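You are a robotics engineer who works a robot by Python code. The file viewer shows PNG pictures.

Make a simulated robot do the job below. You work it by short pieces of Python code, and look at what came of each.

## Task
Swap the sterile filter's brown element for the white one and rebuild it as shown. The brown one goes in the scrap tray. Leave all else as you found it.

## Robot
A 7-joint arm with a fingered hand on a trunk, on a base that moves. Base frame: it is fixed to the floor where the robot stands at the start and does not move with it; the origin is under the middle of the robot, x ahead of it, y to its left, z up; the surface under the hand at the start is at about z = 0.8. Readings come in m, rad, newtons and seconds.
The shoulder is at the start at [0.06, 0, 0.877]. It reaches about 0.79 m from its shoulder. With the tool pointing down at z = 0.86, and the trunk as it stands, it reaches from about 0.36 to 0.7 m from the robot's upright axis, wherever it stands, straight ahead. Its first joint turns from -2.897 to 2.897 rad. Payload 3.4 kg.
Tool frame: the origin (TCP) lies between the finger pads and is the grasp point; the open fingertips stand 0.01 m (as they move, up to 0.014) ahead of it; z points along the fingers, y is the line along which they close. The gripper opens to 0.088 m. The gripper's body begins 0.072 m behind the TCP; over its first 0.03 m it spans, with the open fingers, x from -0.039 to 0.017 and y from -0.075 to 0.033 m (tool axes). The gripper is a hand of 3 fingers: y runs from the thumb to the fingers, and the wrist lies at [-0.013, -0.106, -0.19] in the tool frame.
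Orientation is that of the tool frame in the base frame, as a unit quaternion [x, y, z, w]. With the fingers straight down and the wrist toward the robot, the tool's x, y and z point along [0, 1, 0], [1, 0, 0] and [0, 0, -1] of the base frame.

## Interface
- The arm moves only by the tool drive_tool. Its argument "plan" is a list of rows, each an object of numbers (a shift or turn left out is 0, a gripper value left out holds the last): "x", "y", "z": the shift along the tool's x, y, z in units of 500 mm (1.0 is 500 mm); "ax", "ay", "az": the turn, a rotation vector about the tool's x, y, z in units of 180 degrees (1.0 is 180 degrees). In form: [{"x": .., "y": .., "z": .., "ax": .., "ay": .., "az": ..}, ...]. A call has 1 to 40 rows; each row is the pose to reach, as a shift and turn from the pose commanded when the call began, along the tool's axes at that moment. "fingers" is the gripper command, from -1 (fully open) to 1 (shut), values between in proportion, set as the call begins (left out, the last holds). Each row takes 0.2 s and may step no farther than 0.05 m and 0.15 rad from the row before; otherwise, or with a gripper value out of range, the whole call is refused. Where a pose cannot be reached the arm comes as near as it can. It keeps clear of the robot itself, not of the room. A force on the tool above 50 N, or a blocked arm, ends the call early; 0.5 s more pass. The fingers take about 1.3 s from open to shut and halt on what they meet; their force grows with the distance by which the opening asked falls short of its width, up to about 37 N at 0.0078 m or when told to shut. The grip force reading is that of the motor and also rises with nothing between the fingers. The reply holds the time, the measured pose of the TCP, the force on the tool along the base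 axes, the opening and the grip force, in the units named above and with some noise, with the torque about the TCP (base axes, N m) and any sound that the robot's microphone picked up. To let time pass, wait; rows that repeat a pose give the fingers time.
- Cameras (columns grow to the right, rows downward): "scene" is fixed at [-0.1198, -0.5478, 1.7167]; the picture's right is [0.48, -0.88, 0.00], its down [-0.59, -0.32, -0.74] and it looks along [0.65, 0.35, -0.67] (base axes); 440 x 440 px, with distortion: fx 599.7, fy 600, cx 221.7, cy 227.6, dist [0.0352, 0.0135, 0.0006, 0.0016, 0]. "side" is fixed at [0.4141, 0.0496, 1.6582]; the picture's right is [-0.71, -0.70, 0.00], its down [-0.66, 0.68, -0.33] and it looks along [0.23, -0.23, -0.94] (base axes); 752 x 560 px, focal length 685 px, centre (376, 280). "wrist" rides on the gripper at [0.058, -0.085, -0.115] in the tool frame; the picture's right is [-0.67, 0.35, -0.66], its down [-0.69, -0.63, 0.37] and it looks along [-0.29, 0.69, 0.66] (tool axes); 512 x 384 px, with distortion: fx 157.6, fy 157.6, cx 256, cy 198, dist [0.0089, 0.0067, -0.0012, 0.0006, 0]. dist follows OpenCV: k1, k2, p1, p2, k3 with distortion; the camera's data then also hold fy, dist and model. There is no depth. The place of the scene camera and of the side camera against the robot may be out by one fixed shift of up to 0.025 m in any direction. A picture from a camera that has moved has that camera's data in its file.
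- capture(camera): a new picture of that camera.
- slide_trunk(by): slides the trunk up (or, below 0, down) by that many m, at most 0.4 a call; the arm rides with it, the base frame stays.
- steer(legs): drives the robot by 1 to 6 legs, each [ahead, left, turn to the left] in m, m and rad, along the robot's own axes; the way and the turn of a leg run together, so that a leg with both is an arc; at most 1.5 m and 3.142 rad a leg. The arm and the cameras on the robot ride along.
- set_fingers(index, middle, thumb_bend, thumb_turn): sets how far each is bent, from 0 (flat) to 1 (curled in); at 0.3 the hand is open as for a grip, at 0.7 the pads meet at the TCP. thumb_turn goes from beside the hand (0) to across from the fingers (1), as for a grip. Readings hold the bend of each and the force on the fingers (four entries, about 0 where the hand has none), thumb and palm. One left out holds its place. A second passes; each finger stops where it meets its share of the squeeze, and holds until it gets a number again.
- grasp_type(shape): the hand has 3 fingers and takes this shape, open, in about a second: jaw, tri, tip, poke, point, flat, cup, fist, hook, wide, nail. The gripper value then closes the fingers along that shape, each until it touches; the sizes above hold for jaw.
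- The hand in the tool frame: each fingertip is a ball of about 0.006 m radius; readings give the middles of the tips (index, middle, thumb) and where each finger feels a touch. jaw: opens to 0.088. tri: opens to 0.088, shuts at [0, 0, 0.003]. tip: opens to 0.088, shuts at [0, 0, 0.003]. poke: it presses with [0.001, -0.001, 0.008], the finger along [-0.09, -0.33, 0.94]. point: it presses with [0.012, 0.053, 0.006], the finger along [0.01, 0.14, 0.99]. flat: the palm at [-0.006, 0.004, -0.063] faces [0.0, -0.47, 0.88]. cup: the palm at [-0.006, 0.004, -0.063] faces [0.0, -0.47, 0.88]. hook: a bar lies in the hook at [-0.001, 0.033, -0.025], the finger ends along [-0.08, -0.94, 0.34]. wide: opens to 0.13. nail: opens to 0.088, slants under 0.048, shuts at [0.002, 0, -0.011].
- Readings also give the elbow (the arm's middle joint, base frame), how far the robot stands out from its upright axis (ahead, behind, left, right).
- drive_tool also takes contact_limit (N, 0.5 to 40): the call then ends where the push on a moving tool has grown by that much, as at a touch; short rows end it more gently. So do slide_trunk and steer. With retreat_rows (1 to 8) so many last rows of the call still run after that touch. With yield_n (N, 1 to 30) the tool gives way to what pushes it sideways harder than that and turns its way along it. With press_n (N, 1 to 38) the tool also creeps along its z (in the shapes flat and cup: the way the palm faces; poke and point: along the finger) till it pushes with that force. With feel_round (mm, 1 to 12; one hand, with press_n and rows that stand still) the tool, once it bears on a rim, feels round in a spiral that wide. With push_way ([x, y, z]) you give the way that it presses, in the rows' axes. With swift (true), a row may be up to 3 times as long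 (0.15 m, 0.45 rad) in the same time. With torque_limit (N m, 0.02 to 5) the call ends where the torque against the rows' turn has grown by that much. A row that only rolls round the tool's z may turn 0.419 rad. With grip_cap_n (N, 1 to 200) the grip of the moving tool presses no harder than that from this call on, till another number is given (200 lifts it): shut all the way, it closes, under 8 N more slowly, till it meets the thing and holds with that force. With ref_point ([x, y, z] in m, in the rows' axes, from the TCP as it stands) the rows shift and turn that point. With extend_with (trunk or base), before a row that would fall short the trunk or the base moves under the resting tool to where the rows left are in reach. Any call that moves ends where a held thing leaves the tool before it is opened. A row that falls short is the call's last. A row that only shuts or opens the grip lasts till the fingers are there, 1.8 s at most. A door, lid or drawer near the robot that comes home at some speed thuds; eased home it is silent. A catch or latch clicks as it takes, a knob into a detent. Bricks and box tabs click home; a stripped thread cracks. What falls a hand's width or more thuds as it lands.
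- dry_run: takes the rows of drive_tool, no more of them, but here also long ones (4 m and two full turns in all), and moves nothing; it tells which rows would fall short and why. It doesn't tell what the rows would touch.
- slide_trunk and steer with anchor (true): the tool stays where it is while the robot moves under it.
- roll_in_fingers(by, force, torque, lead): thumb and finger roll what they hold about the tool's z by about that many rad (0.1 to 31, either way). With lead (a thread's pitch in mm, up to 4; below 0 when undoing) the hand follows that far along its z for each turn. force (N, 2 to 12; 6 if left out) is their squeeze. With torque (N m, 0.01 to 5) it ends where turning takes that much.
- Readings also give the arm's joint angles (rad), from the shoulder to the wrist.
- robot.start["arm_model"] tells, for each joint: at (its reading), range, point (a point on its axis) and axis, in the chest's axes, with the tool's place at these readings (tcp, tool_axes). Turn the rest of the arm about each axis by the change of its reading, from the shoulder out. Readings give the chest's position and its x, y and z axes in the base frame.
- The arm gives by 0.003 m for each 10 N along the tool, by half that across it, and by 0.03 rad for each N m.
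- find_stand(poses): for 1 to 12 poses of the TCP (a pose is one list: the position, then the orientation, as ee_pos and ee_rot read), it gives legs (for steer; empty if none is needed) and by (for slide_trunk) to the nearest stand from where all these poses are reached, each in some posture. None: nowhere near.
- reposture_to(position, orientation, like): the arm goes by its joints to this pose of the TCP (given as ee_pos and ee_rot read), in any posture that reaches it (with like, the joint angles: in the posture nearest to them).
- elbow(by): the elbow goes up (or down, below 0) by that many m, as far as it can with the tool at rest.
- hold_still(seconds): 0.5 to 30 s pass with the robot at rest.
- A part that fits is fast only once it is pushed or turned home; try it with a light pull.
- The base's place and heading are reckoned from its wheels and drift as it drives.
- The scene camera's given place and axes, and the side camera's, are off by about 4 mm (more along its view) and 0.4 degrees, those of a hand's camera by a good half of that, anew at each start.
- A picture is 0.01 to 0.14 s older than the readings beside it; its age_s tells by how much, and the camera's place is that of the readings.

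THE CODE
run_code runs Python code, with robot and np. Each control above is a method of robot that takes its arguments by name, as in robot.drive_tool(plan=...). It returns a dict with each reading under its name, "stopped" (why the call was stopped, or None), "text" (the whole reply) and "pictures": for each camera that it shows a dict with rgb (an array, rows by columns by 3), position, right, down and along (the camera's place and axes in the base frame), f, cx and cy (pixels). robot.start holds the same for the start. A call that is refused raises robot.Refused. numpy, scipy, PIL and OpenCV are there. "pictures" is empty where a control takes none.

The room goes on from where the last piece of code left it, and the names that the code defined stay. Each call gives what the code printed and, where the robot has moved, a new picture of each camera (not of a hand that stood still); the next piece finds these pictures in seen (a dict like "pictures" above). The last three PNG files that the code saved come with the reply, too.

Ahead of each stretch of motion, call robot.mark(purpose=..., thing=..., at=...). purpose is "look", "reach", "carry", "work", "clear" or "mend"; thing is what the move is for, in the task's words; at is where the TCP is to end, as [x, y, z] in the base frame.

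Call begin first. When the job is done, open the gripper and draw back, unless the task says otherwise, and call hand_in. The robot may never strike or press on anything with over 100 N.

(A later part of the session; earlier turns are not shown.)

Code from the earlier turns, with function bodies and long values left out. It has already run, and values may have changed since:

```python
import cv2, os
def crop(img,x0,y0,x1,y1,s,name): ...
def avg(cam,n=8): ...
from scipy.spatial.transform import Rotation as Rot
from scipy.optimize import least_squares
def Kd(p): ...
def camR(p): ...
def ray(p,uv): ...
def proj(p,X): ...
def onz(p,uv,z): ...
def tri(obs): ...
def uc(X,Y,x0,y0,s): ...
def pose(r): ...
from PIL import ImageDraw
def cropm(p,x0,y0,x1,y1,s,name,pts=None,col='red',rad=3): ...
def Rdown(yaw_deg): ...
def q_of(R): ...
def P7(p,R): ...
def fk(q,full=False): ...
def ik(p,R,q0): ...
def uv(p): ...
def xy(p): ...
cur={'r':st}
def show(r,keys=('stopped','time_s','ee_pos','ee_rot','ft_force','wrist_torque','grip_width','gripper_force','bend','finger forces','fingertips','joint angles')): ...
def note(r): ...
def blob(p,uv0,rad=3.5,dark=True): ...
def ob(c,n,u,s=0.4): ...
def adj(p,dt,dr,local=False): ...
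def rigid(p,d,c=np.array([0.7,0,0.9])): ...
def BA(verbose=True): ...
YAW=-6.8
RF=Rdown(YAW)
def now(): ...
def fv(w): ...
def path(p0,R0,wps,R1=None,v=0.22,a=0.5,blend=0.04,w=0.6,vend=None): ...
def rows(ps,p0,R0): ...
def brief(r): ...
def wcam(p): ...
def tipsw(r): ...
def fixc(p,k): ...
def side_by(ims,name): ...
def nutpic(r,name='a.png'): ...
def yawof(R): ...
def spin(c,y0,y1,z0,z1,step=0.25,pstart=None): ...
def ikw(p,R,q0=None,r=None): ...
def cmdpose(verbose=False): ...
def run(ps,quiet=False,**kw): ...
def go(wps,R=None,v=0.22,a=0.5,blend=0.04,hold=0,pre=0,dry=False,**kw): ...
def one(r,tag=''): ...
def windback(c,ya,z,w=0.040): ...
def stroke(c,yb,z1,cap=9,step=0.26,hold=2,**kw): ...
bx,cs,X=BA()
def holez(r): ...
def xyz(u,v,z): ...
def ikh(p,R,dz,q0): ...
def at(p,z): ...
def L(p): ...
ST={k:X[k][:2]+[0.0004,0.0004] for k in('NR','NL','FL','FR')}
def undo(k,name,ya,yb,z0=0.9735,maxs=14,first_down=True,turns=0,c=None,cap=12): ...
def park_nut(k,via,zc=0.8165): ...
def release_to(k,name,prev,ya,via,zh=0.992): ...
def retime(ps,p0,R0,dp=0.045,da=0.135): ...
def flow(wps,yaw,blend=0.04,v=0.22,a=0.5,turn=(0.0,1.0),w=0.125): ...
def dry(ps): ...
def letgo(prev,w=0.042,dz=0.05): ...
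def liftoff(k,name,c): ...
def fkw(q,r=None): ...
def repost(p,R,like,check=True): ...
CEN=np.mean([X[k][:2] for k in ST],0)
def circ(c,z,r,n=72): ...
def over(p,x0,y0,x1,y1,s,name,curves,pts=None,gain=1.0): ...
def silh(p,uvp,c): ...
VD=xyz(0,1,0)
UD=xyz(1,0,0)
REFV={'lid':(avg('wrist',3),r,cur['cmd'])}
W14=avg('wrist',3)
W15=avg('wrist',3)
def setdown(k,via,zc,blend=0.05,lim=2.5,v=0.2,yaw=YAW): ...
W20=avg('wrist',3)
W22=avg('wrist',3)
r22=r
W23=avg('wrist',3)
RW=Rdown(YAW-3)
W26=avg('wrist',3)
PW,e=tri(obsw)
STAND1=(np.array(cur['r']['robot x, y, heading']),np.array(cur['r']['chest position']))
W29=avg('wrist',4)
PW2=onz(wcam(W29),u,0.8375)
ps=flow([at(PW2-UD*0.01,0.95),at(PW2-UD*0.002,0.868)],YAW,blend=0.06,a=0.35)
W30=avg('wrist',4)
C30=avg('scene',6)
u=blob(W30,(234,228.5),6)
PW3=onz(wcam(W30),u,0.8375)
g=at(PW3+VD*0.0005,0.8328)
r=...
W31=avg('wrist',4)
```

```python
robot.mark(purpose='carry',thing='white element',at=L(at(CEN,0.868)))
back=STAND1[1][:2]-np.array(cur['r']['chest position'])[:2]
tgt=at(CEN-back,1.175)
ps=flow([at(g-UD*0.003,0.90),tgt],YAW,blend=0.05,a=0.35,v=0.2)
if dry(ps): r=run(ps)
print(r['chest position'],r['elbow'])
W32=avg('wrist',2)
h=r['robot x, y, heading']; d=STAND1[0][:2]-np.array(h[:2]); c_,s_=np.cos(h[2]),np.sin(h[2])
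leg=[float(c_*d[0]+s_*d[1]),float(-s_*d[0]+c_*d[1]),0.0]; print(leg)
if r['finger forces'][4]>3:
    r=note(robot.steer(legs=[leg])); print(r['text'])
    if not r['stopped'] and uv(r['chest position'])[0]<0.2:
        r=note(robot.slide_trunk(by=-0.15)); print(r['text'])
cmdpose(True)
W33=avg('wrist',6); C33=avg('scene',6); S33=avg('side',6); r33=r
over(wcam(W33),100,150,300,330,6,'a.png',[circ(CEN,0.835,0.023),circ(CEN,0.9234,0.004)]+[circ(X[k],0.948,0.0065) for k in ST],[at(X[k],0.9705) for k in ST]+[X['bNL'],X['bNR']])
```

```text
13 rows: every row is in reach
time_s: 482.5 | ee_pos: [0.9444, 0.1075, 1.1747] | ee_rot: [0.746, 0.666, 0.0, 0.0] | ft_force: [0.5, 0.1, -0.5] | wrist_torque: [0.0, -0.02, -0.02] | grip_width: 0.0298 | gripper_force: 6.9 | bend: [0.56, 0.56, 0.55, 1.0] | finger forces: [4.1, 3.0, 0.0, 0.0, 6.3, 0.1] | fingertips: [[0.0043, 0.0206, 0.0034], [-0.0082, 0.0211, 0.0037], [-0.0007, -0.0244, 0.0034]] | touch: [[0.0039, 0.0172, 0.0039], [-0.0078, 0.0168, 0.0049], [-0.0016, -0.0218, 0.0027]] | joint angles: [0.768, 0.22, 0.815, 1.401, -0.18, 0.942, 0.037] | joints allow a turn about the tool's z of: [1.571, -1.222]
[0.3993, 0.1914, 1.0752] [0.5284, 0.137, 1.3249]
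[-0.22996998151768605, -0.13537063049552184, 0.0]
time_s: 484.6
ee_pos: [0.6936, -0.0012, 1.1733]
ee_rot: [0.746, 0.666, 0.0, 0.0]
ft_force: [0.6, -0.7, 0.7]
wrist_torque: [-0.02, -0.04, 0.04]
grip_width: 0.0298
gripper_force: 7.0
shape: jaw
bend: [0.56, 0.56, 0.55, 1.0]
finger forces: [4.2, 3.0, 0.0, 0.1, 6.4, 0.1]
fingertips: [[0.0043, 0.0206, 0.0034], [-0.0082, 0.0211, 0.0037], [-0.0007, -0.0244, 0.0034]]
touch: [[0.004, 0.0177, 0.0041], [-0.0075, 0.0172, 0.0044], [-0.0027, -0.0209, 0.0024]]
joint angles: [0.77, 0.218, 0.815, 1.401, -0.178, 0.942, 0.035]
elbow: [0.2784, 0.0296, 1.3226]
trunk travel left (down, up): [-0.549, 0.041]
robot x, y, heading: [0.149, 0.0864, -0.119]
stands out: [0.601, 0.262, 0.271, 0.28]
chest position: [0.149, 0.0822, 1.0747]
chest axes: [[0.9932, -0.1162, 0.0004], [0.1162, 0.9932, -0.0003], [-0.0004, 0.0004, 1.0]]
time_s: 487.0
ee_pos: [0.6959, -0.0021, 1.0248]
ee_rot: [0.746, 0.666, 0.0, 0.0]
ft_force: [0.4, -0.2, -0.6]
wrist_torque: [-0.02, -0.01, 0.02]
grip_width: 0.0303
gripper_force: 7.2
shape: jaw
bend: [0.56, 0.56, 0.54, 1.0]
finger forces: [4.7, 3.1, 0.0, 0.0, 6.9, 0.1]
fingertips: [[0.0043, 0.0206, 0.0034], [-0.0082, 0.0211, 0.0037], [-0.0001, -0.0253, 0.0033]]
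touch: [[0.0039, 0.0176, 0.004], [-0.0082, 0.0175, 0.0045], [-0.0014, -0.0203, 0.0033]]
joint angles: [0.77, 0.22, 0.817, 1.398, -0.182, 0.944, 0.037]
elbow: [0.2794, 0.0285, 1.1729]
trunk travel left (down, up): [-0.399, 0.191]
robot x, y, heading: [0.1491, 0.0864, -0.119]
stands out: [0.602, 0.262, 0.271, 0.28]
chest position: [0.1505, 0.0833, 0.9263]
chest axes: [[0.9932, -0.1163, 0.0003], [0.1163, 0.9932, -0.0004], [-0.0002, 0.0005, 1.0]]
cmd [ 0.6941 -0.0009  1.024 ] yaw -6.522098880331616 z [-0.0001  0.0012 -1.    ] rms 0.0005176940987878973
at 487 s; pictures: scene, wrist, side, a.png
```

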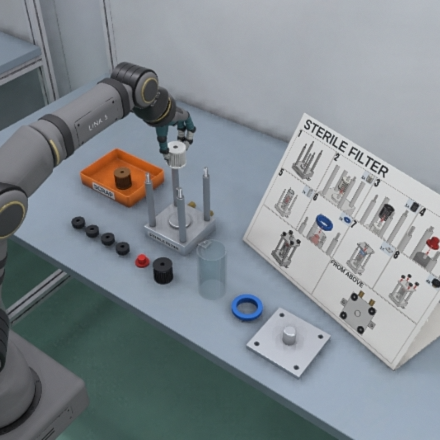

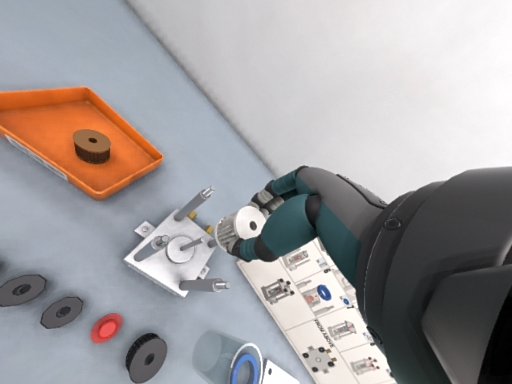

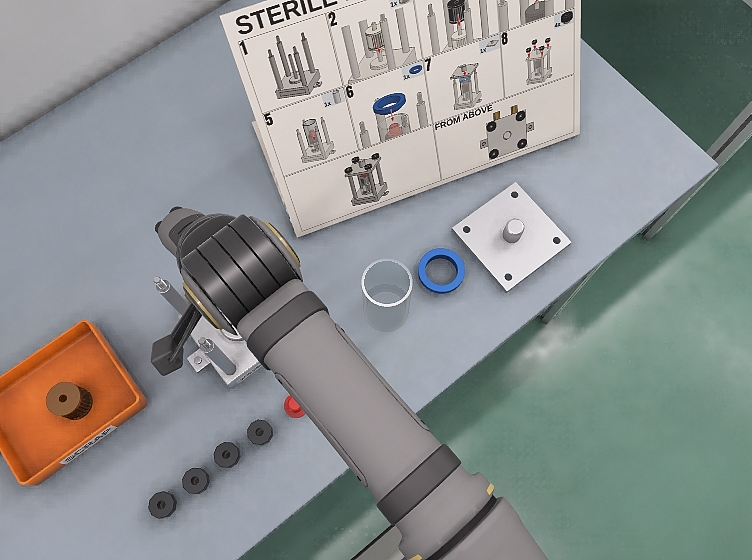

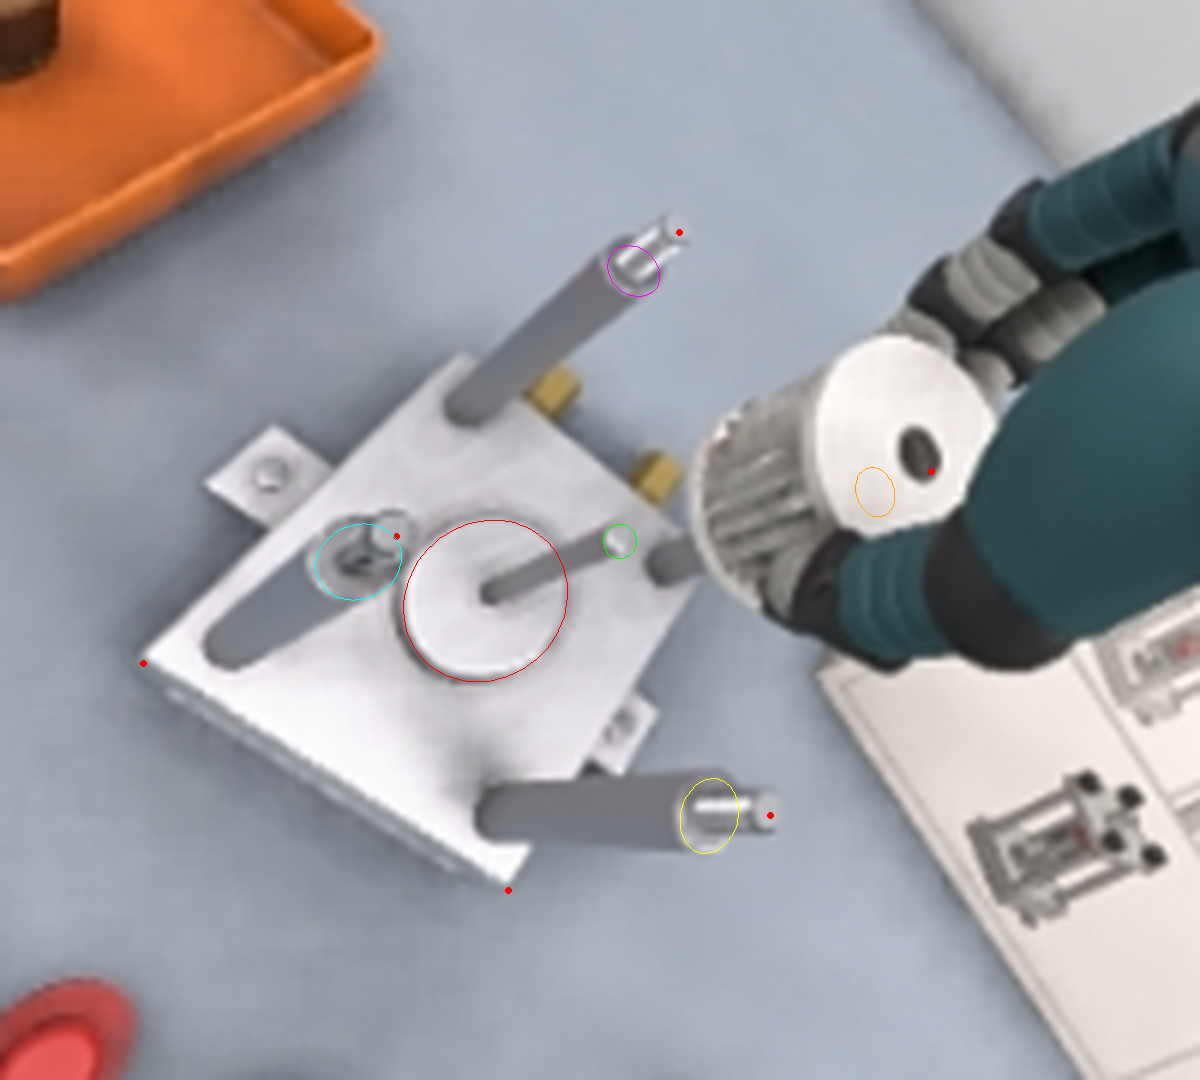

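```python
from scipy.ndimage import map_coordinates, gaussian_filter
def sil_lines(o,c,r,z0,z1,n=14):
    d=c[:2]-o[:2]; D=np.linalg.norm(d); d/=D; nrm=np.array([-d[1],d[0]]); s=r/D; cc=np.sqrt(1-s*s)
    P=[];T=[]
    for sg in(1,-1):
        q=c[:2]+r*(sg*cc*nrm-s*d)
        for z in np.linspace(z0,z1,n): P.append([q[0],q[1],z]); T.append([0,0,1.])
    return np.array(P),np.array(T)
def arc(c,r,a0=0,a1=360,n=40,Rm=np.eye(3)):
    a=np.radians(np.linspace(a0,a1,n,endpoint=False)); e=np.stack([np.cos(a),np.sin(a),0*a],1); t=np.stack([-np.sin(a),np.cos(a),0*a],1)
    return np.array(c)+r*e@Rm.T,t@Rm.T
def cat(ls): return np.concatenate([a for a,_ in ls]),np.concatenate([b for _,b in ls])
def efit(cam,model,x0,sig,mask=None,search=(3,2,1.5,1.2),thr=4,name=None,box=None,s=6):
    img=gaussian_filter(cam['rgb'].astype(float),(0.5,0.5,0)); x=np.array(x0,float); x0=x.copy(); sig=np.array(sig,float)
    for sr in search:
        P,T=model(x); u=proj(cam,P); t=proj(cam,P+T*1e-4)-u; t/=np.linalg.norm(t,axis=1)[:,None]; n=np.stack([-t[:,1],t[:,0]],1)
        ds=np.arange(-sr-0.5,sr+0.51,0.125); prof=0
        for k in(-0.7,0,0.7):
            q=u[:,None,:]+ds[None,:,None]*n[:,None,:]+k*t[:,None,:]
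            prof=prof+np.stack([map_coordinates(img[...,ch],[q[...,1],q[...,0]],order=3,mode='nearest') for ch in range(3)],-1)/3
        G=np.linalg.norm(prof[:,8:]-prof[:,:-8],axis=2)/np.sqrt(3); dm=ds[4:-4]
        j=np.argmax(G*np.exp(-0.5*(dm/(1.5*sr))**2),1); j2=np.clip(j,1,len(dm)-2); I=np.arange(len(j))
        for _ in range(4): j2=np.clip(j2+(G[I,j2+1]>G[I,j2]).astype(int)-(G[I,j2-1]>G[I,j2]).astype(int),1,len(dm)-2)
        ok=(j2>1)&(j2<len(dm)-2)&(G[I,j2]>thr)&(u[:,0]>3)&(u[:,1]>3)&(u[:,0]<img.shape[1]-4)&(u[:,1]<img.shape[0]-4)
        if mask is not None: ok&=~mask[np.clip(u[:,1].round().astype(int),0,img.shape[0]-1),np.clip(u[:,0].round().astype(int),0,img.shape[1]-1)]
        m=u+dm[j2][:,None]*n
        f=lambda y: np.r_[(((proj(cam,model(y)[0])-m)*n).sum(1)/0.3)[ok],(y-x0)/sig]
        sol=least_squares(f,x,loss='cauchy',x_scale=sig); x=sol.x
    res=sol.fun[:ok.sum()]*0.3; sd=np.sqrt(np.diag(np.linalg.inv(sol.jac.T@sol.jac)))
    im=None
    if box:
        im=cropm(cam,*box,s,None); d=ImageDraw.Draw(im)
        for q,o_ in zip((proj(cam,model(x)[0])+0.5-box[:2])*s,ok): d.ellipse([q[0]-1.5,q[1]-1.5,q[0]+1.5,q[1]+1.5],fill='red' if o_ else 'blue')
        if name: im.save(name)
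    return x,sd,float(np.median(np.abs(res))),int(ok.sum()),im
def polymask(*polys,grow=2):
    m=np.zeros((384,512),np.uint8)
    for p in polys: cv2.fillPoly(m,[np.array(p,np.int32)],1)
    return cv2.dilate(m,np.ones((2*grow+1,2*grow+1),np.uint8))>0
HAND=[(246,202),(270,178),(302,164),(340,172),(390,200),(512,160),(512,384),(395,384),(355,290),(320,238),(270,266),(245,272),(220,262),(228,240),(258,235),(264,220),(256,214)]
HELD=[(212,228),(222,215),(246,204),(270,210),(270,245),(230,256),(216,245)]
RP=0.007
def filt_model(cam,rod=(0.84,0.918),posts=('NL','NR','FL'),zt=0.944,studs=True):
    o=np.array(cam['position'])
    def m(x):
        Rz=Rot.from_rotvec([0,0,x[3]]).as_matrix(); c0=at(CEN,0); tf=lambda p: Rz@(np.array(p)-c0)+c0+x[:3]
        ls=[]
        for k in posts:
            c=tf(at(X[k],0)); ls.append(sil_lines(o,c,x[4],0.838+x[2],zt+x[2],18))
            if studs: ls.append(sil_lines(o,c,0.003+(x[4]-RP),0.957+x[2],0.967+x[2],4))
        if rod: ls.append(sil_lines(o,tf(c0),0.004+(x[4]-RP),rod[0]+x[2],rod[1]+x[2],12))
        h=x[5]
        for a,b in (((-1,-1),(-1,1)),((-1,1),(1,1))):
            A=tf(at(c0+h*(a[0]*FU+a[1]*FV),0.829)); B=tf(at(c0+h*(b[0]*FU+b[1]*FV),0.829))
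            tt=np.linspace(0.05,0.95,14)[:,None]; ls.append((A+(B-A)*tt,np.repeat([(B-A)/np.linalg.norm(B-A)],14,0)))
        return cat(ls)
    return m
FU=np.array([np.cos(np.radians(YAW)),np.sin(np.radians(YAW)),0]); FV=np.array([-FU[1],FU[0],0])
def locate(W,mask,name=None,x0=(0,0,0),**kw):
    cam=wcam(W); x,sd,md,n,im=efit(cam,filt_model(cam,**kw),list(x0)+[0,RP,0.055],[0.004,0.004,0.002,0.005,0.0005,0.0005],mask,box=(110,140,330,330),s=5,name=name)
    print('filter shift',(x[:3]*1000).round(2),'yaw %.4f rp %.4f h %.4f'%tuple(x[3:]),'+-',(sd[:3]*1000).round(2),'res %.2f n %d'%(md,n)); return x
M1=polymask(HAND,HELD)
x26=locate(W26,M1,'a.png'); x33=locate(W33,M1,'b.png')
for nm,W in (('W23',W23),('W20',W20),('W14',W14),('W22',W22),('W15',W15)): print(nm,end=' '); locate(W,polymask(HAND,[(185,235),(235,195),(275,195),(275,262),(195,268)]),rod=None)
```

```text
filter shift [0.04 0.57 9.08] yaw -0.0023 rp 0.0072 h 0.0555 +- [0.08 0.07 1.96] res 0.08 n 153
filter shift [0.71 1.02 7.26] yaw 0.0030 rp 0.0072 h 0.0553 +- [0.12 0.08 1.67] res 0.08 n 170
W23 filter shift [0.66 0.26 8.15] yaw -0.0004 rp 0.0073 h 0.0555 +- [0.09 0.07 1.53] res 0.07 n 140
W20 filter shift [ 0.46 -0.01  8.22] yaw 0.0002 rp 0.0073 h 0.0556 +- [0.08 0.07 1.39] res 0.09 n 140
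W14 filter shift [ 0.73 -0.16  6.86] yaw 0.0004 rp 0.0073 h 0.0555 +- [0.09 0.07 1.52] res 0.12 n 138
W22 filter shift [ 0.63 -0.04  9.27] yaw -0.0001 rp 0.0072 h 0.0560 +- [0.07 0.06 0.99] res 0.10 n 122
W15 filter shift [1.47 0.81 9.36] yaw 0.0011 rp 0.0072 h 0.0556 +- [0.09 0.07 1.61] res 0.08 n 138
at 487 s; pictures: a.png, b.png
```

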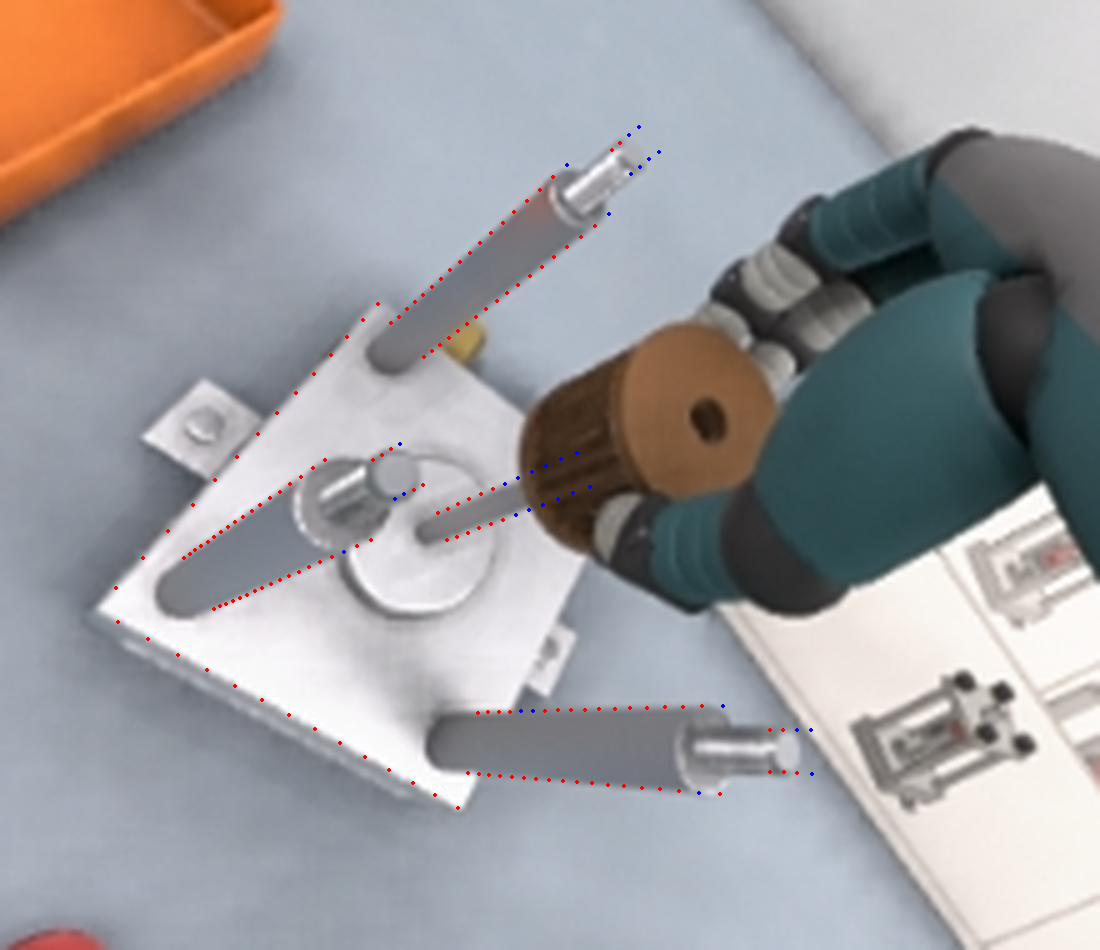

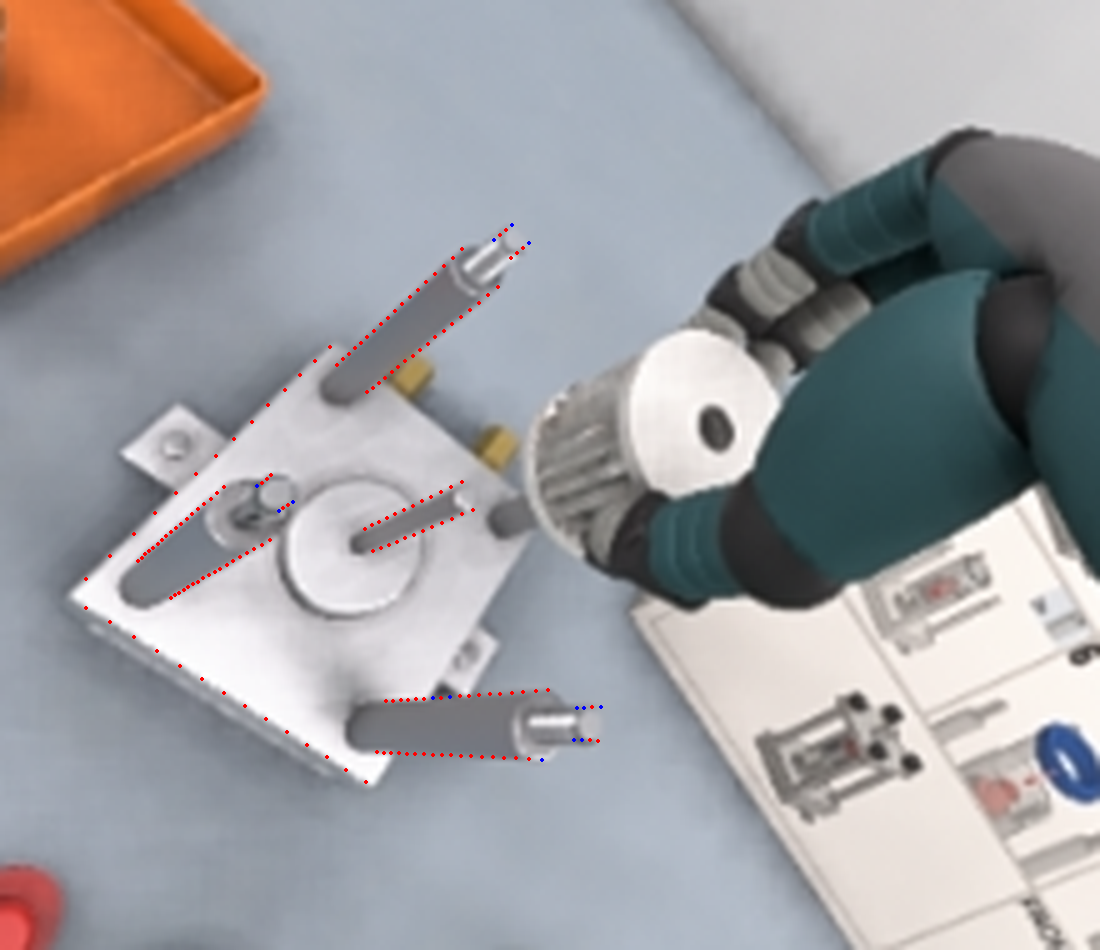

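```python
def filt_model(cam,rod=(0.84,0.918),posts=('NL','NR','FL'),zt=0.944,z0=0.838):
    o=np.array(cam['position'])
    def m(x):
        Rz=Rot.from_rotvec([0,0,x[2]]).as_matrix(); c0=at(CEN,0); tf=lambda p: Rz@(np.array(p)-c0)+c0+[x[0],x[1],0]
        ls=[]
        for k in posts:
            c=tf(at(X[k],0)); ls.append(sil_lines(o,c,x[3],z0,zt,18)); ls.append(sil_lines(o,c,0.003+(x[3]-RP),0.957,0.967,4))
        if rod: ls.append(sil_lines(o,tf(c0),0.004+(x[3]-RP),rod[0],rod[1],12))
        return cat(ls)
    return m
def locate(W,mask,name=None,x0=(0.0007,0.0007),quiet=False,**kw):
    cam=wcam(W); x,sd,md,n,im=efit(cam,filt_model(cam,**kw),list(x0)+[0,0.0072],[0.004,0.004,0.002,0.0003],mask,box=(110,140,330,330),s=5,name=name)
    if not quiet: print('filter shift',(x[:2]*1000).round(2),'yaw %.4f rp %.4f'%tuple(x[2:]),'+-',(sd[:2]*1000).round(2),'res %.2f n %d'%(md,n))
    return x
THUMB=[(262,222),(280,203),(302,192),(330,200),(330,240),(270,266),(245,272),(228,250),(231,240),(242,238),(258,235)]
MT=polymask(THUMB,grow=1)
def elem_model(cam,Rm0=np.eye(3),H=0.038):
    def m(x):
        Rm=Rot.from_rotvec([x[3],x[4],0]).as_matrix(); c=np.array(x[:3]); d=np.array(cam['position'])-c; a=np.degrees(np.arctan2(d[1],d[0]))
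        return cat([arc(c,x[5],a+85,a+275,24,Rm),arc(c-Rm[:,2]*x[7],x[5],a-80,a+80,12,Rm) if False else arc(c,x[5],a-85,a+85,16,Rm),arc(c,x[6],0,360,16,Rm),arc(c-Rm[:,2]*H,x[5],a-75,a+75,20,Rm)])
    return m
def held_elem(W,r,ztop_tool,H=0.038,rad=0.0198,sz=0.0005,sr=0.0002,st=0.03,mask=MT,xy0=(-0.001,-0.001)):
    cam=wcam(W); p,R=pose(r); c=p+R@[xy0[0],xy0[1],ztop_tool]
    x,sd,md,n,im=efit(cam,elem_model(cam,H=H),list(c)+[0,0,rad,0.0045],[0.003,0.003,sz,st,st,sr,0.001],mask,box=(205,195,280,265),s=10,thr=3)
    Rm=Rot.from_rotvec([x[3],x[4],0]).as_matrix(); bot=x[:3]-Rm[:,2]*H
    print('top',x[:3],'tool',(R.T@(x[:3]-p)*1000).round(2),'tilt',x[3:5].round(3),'r',x[5:].round(4),'bottom',bot,'+-',(sd[:3]*1000).round(2),'res %.2f n %d'%(md,n))
    return x,bot,im
M2=polymask(HAND,[(185,235),(235,195),(275,195),(275,262),(195,268)])
ims=[]
for nm,W,r_,zt,H in (('black on rod',W22,r22,-0.009,0.039),('black up',W23,REFV['blackup'][1],-0.010,0.039),('brown up',W26,REFV['brownup'][1],-0.0045,0.038),('white on table',W31,REFV['white'][1],-0.0052,0.038),('white',W33,r33,-0.0052,0.038)):
    print(nm)
    if nm!='white on table': f=locate(W,M2 if 'black' in nm else M1,rod=None if 'black' in nm else (0.84,0.9)); print('axis',CEN+f[:2])
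    x,bot,im=held_elem(W,r_,zt,H=H); ims.append(im)
side_by(ims[:2],'a.png'); side_by(ims[2::2],'b.png')
```

```text
black on rod
filter shift [0.56 0.02] yaw 0.0002 rp 0.0073 +- [0.07 0.06] res 0.18 n 106
axis [0.6985 0.0012]
top [0.6968 0.0024 0.9144] tool [ -2.18  -1.14 -11.26] tilt [0.038 0.017] r [0.0198 0.0043] bottom [0.6962 0.0039 0.8754] +- [0.64 0.53 0.87] res 0.14 n 35
black up
filter shift [0.68 0.27] yaw -0.0003 rp 0.0073 +- [0.09 0.07] res 0.08 n 115
axis [0.6986 0.0015]
top [ 0.6989 -0.0007  0.9767] tool [-2.28  0.16 -8.53] tilt [ 0.017 -0.006] r [0.0197 0.0041] bottom [ 0.6991 -0.      0.9377] +- [0.74 0.62 1.01] res 0.10 n 51
brown up
filter shift [0.   0.57] yaw -0.0021 rp 0.0072 +- [0.08 0.07] res 0.09 n 141
axis [0.6979 0.0018]
top [0.6979 0.0016 0.9721] tool [-0.15 -1.27 -4.69] tilt [-0.002  0.007] r [0.0201 0.0044] bottom [0.6977 0.0015 0.9341] +- [0.41 0.4  0.59] res 0.07 n 53
white on table
top [1.0927 0.125  0.8373] tool [-2.01 -1.67 -5.13] tilt [ 0.003 -0.022] r [0.0199 0.0044] bottom [1.0936 0.1251 0.7993] +- [0.34 0.3  0.46] res 0.10 n 52
white
filter shift [0.61 1.04] yaw 0.0040 rp 0.0072 +- [0.12 0.08] res 0.16 n 143
axis [0.6985 0.0022]
top [ 0.6939 -0.0037  1.0295] tool [-1.84 -1.78 -4.68] tilt [-0.047 -0.031] r [0.0197 0.0043] bottom [ 0.6951 -0.0055  0.9915] +- [0.81 0.69 1.16] res 0.19 n 51
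at 487 s; pictures: a.png, b.png
```

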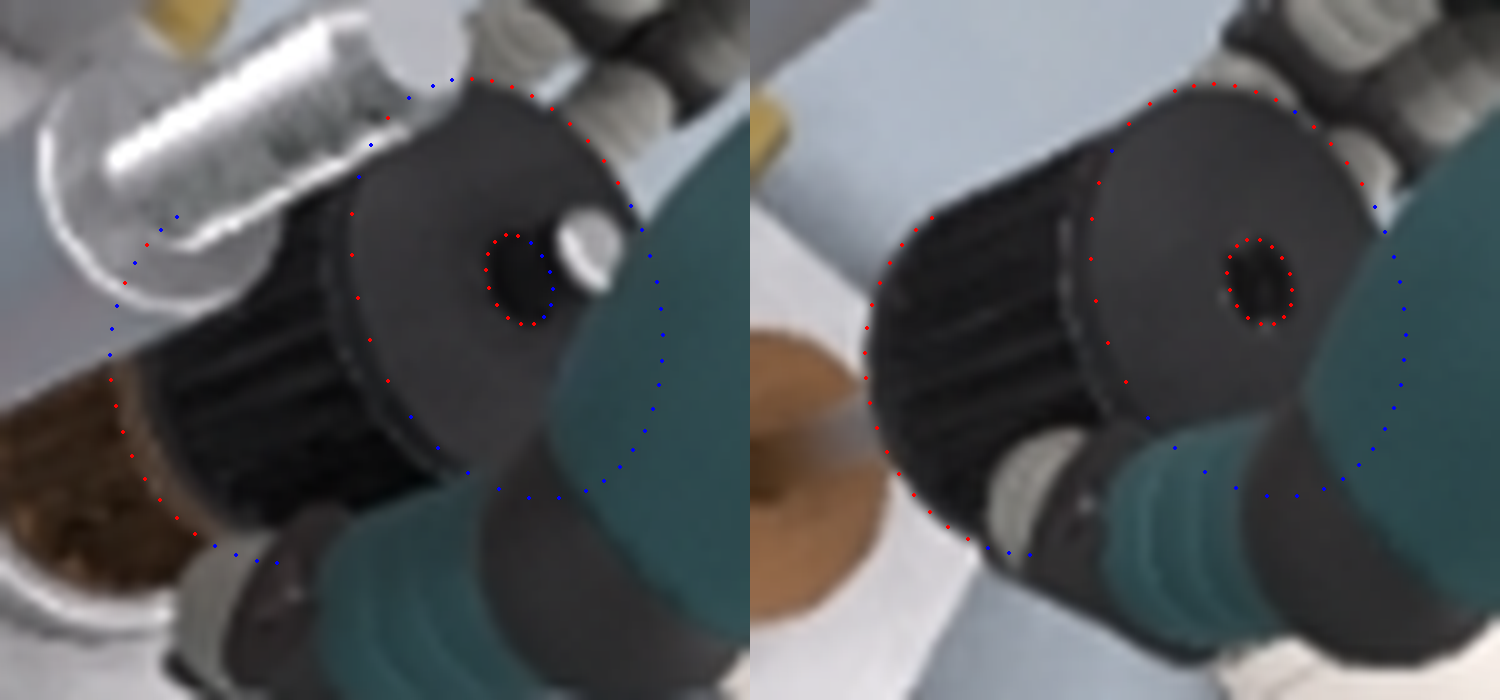

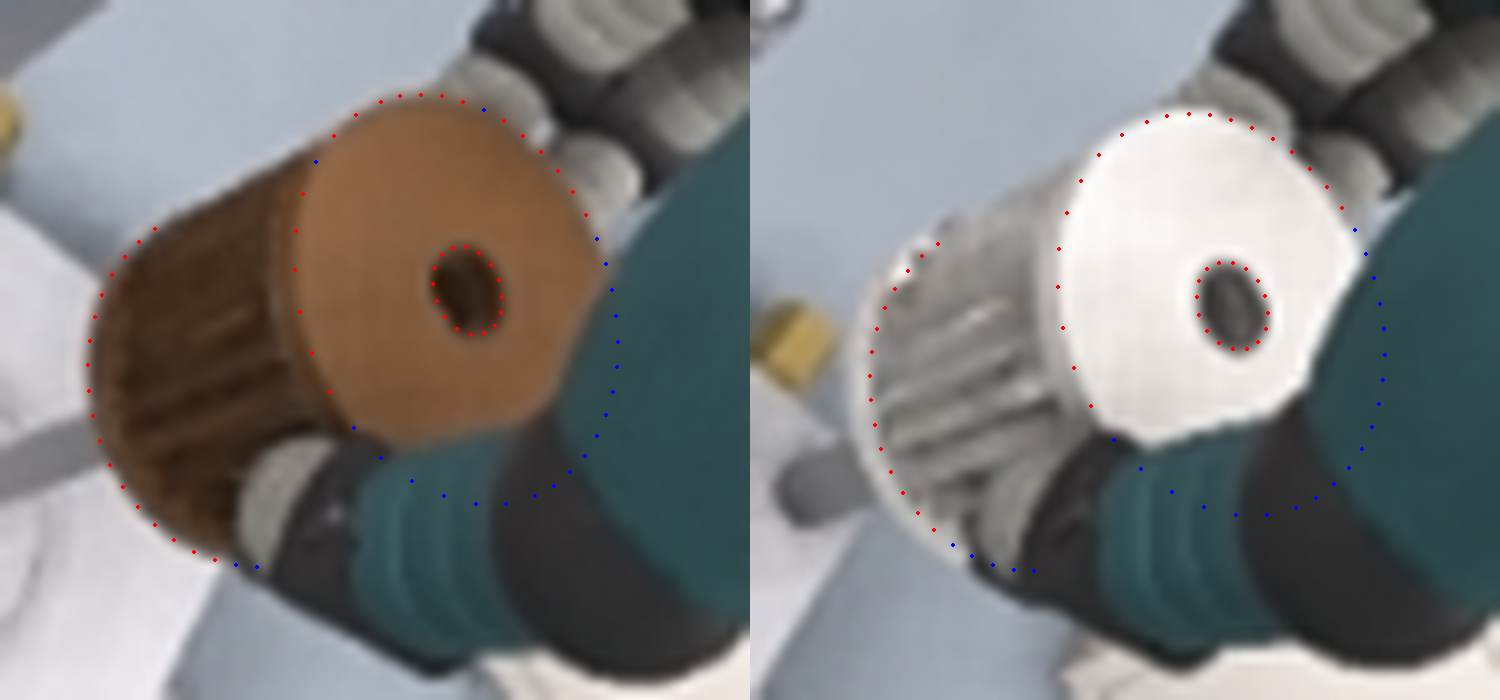

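```python
def inhand(r,off):
    p,R=pose(r); return p+R@np.array(off)
def offset(off,mask,n=3,name=None,target=None,**kw):
    """how far the held part's axis lies from its place, both as seen in one wrist picture"""
    W=avg('wrist',n); f=locate(W,mask,name,quiet=True,**kw); tg=(CEN if target is None else target)+f[:2]
    e=tg-inhand(cur['r'],off)[:2]; print('offset mm',(e*1000).round(2),'frame shift',(f[:2]*1000).round(2),'yaw %.4f'%f[2]); cur['W']=W; return np.r_[e,0]
OW=[-0.0019,-0.0017,0.0]
e=np.r_[CEN+locate(W33,M1)[:2]-inhand(r33,OW)[:2],0]; print(e)
g=cur['cmd'][0]+e
r=go([at(g,0.995),at(g,0.963)],R=RW,v=0.1,blend=0.02)
e=offset(OW,M1,name='a.png',rod=(0.84,0.89))
x,bot,im=held_elem(cur['W'],r,-0.005,st=0.003,xy0=OW[:2]); im.save('b.png')
```

```text
filter shift [0.59 1.04] yaw 0.0040 rp 0.0072 +- [0.12 0.08] res 0.16 n 142
[0.0045 0.006  0.    ]
time_s: 488.5 | ee_pos: [0.6978, 0.0057, 0.963] | ee_rot: [0.765, 0.644, -0.001, 0.0] | ft_force: [-0.1, -0.1, -1.5] | wrist_torque: [-0.05, 0.0, 0.03] | grip_width: 0.031 | gripper_force: 7.1 | bend: [0.56, 0.56, 0.55, 1.0] | finger forces: [4.2, 3.1, 0.0, 0.0, 6.4, 0.0] | fingertips: [[0.0043, 0.0206, 0.0034], [-0.0082, 0.0211, 0.0037], [-0.0001, -0.0246, 0.002]] | touch: [[0.0038, 0.0176, 0.0036], [-0.0078, 0.0169, 0.0033], [-0.0012, -0.0206, 0.0035]] | joint angles: [0.719, 0.216, 0.768, 1.593, -0.258, 0.754, 0.173] | joints allow a turn about the tool's z of: [1.745, -1.571]
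offset mm [ 3.08 -1.62] frame shift [0.96 1.3 ] yaw 0.0012
top [0.6961 0.0043 0.9697] tool [-1.68 -1.45 -6.74] tilt [0.001 0.002] r [0.0198 0.0043] bottom [0.696  0.0043 0.9317] +- [0.5  0.5  0.76] res 0.08 n 52
at 489 s; pictures: scene, wrist, side, a.png, b.png
```

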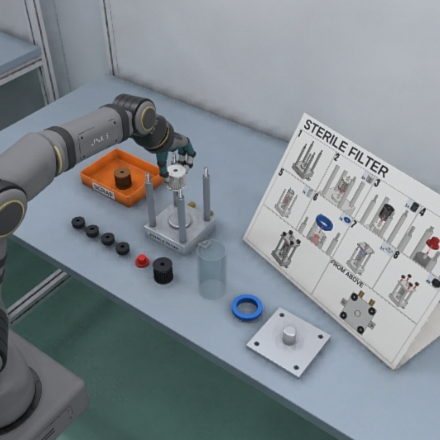

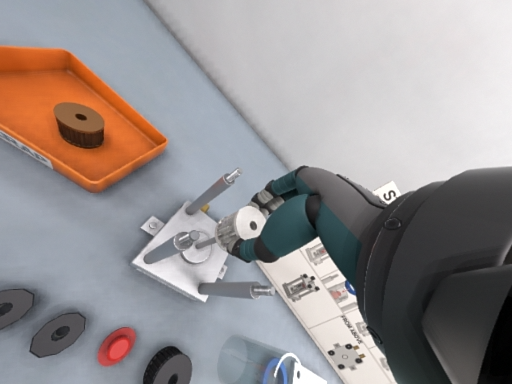

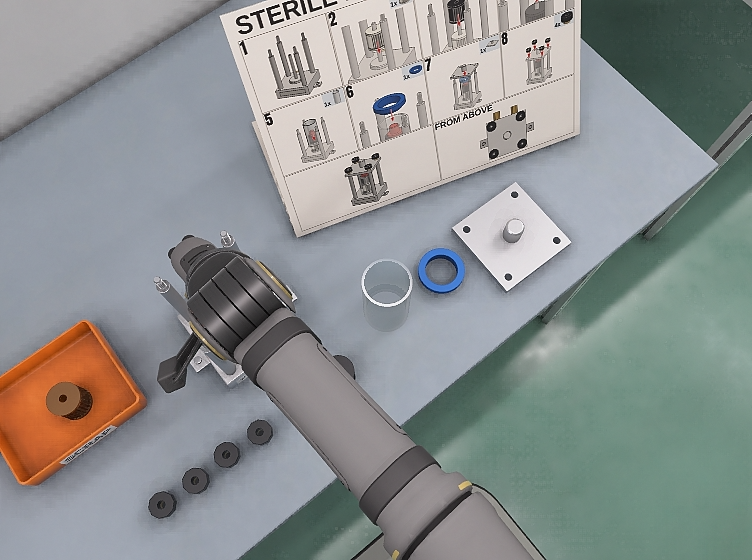

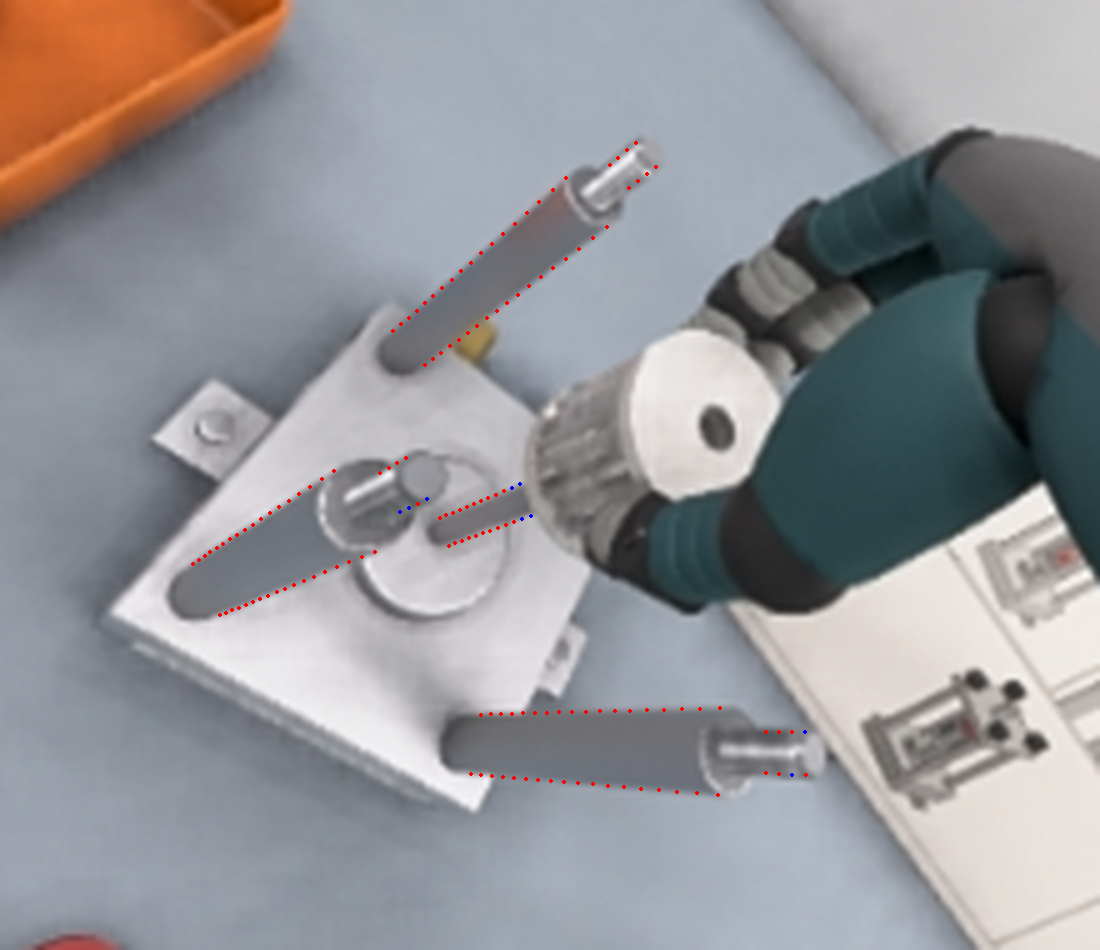

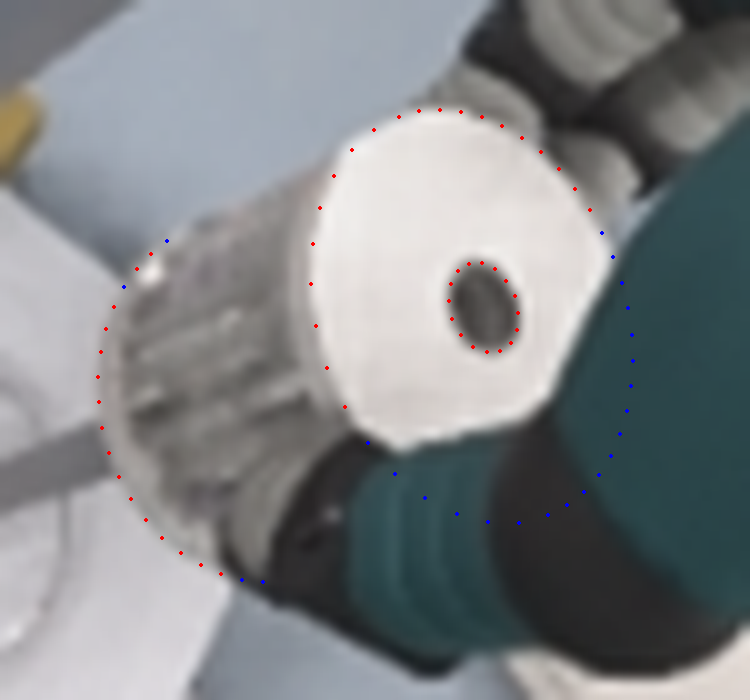

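```python
OW=[-0.0018,-0.0016,0.0]
g=cur['cmd'][0]+[0.0029,-0.0016,0]
r=go([at(g,0.9595)],R=RW,v=0.03,quiet=True); one(r)
e=offset(OW,M1,rod=(0.84,0.885))
if np.linalg.norm(e)<0.0016:
    g=cur['cmd'][0]+e*0.8
    r=go([at(g,0.957),at(g,0.935)],R=RW,v=0.015,blend=0.001,contact_limit=3)
    e=offset(OW,M1,name='a.png',rod=None)
C34=avg('scene',4); cropm(C34,140,135,220,245,10,'b.png')
```

```text
t 489.6 p [0.7025 0.0035 0.9596] yaw -9.8 F [0.0, 0.7, -0.1] Tz 0.01 w 0.0312 ff [4.0, 3.2, 0.0, 0.0, 6.5, 0.1] touch [[0.0046, 0.0167, 0.0043], [-0.008, 0.0179, 0.0032], [-0.0011, -0.0208, 0.0016]]  
offset mm [-2.38  0.93] frame shift [0.32 1.73] yaw 0.0015
at 490 s; pictures: scene, wrist, side, b.png
```

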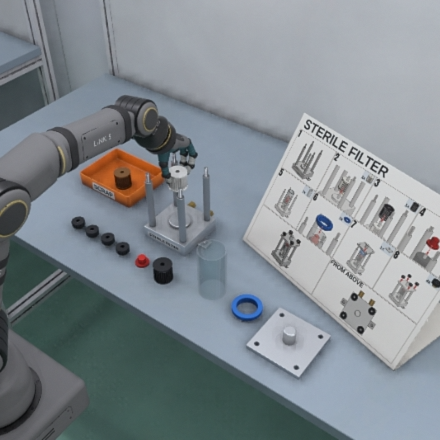

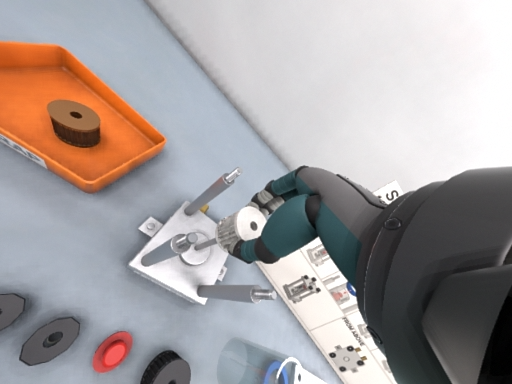

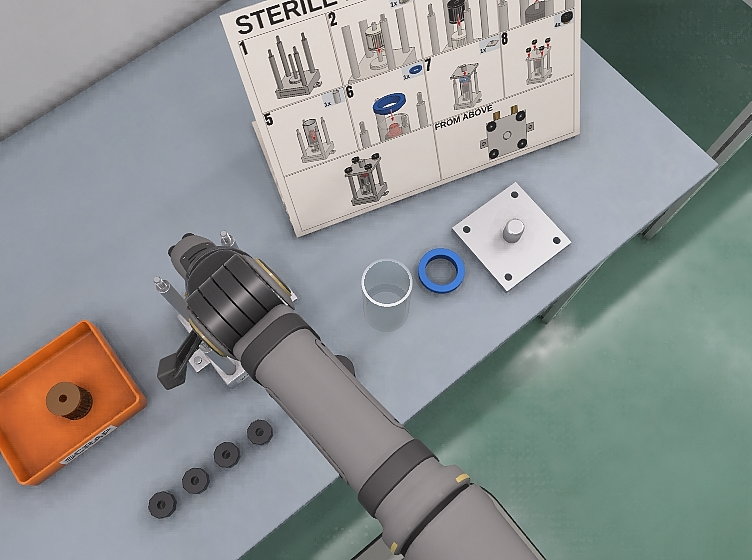

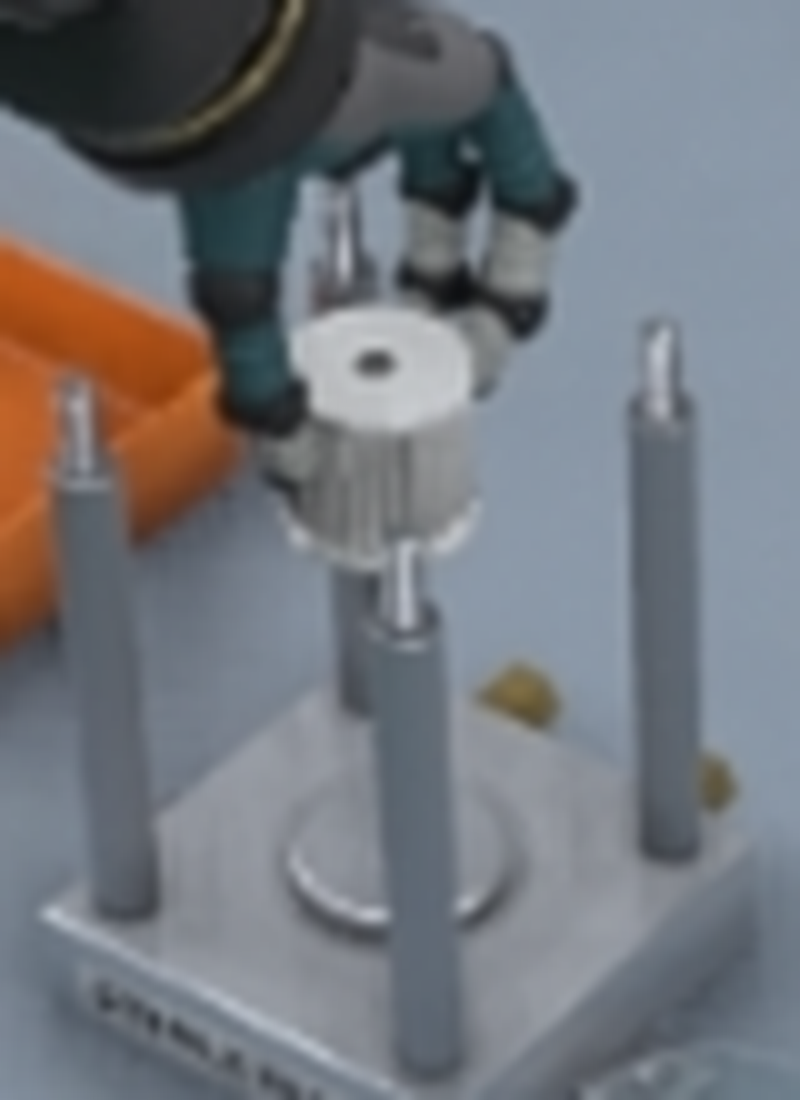

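```python
g=np.array([0.7003,0.0042,0])
r=go([at(g,0.9585)],R=RW,v=0.01,quiet=True); one(r)
e=offset(OW,M1,rod=(0.84,0.885))
g=g+np.clip(e*0.4,-0.0007,0.0007)
r=go([at(g,0.957),at(g,0.935)],R=RW,v=0.012,blend=0.001,contact_limit=3)
print(cur['cmd'][0])
e=offset(OW,M1,name='a.png',rod=None)
C34=avg('scene',4); cropm(C34,140,135,220,245,10,'b.png')
```

```text
t 490.4 p [0.6993 0.0037 0.96  ] yaw -9.8 F [-0.2, -0.3, -1.5] Tz 0.04 w 0.0312 ff [3.9, 3.3, 0.0, 0.0, 6.5, 0.1] touch [[0.0037, 0.0173, 0.0042], [-0.0084, 0.0171, 0.003], [-0.002, -0.0215, 0.0012]]  
offset mm [ 0.87 -1.1 ] frame shift [ 0.38 -0.1 ] yaw 0.0038
time_s: 492.8 | ee_pos: [0.7006, 0.0033, 0.937] | ee_rot: [0.765, 0.644, -0.001, 0.0] | ft_force: [0.2, -0.3, -0.8] | wrist_torque: [-0.01, -0.01, 0.02] | grip_width: 0.0309 | gripper_force: 7.0 | bend: [0.56, 0.56, 0.55, 1.0] | finger forces: [4.2, 2.9, 0.1, 0.0, 6.3, 0.0] | fingertips: [[0.0054, 0.0209, 0.0043], [-0.0082, 0.0211, 0.0037], [-0.0001, -0.025, 0.0027]] | touch: [[0.0042, 0.0173, 0.0044], [-0.0076, 0.0173, 0.0028], [-0.0011, -0.0209, 0.0031]] | joint angles: [0.698, 0.243, 0.744, 1.653, -0.297, 0.675, 0.204] | joints allow a turn about the tool's z of: [1.92, -1.745]
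[0.7006 0.0038 0.935 ]
offset mm [ 0.77 -1.09] frame shift [ 1.57 -0.49] yaw 0.0030
at 493 s; pictures: scene, wrist, side, a.png, b.png
```

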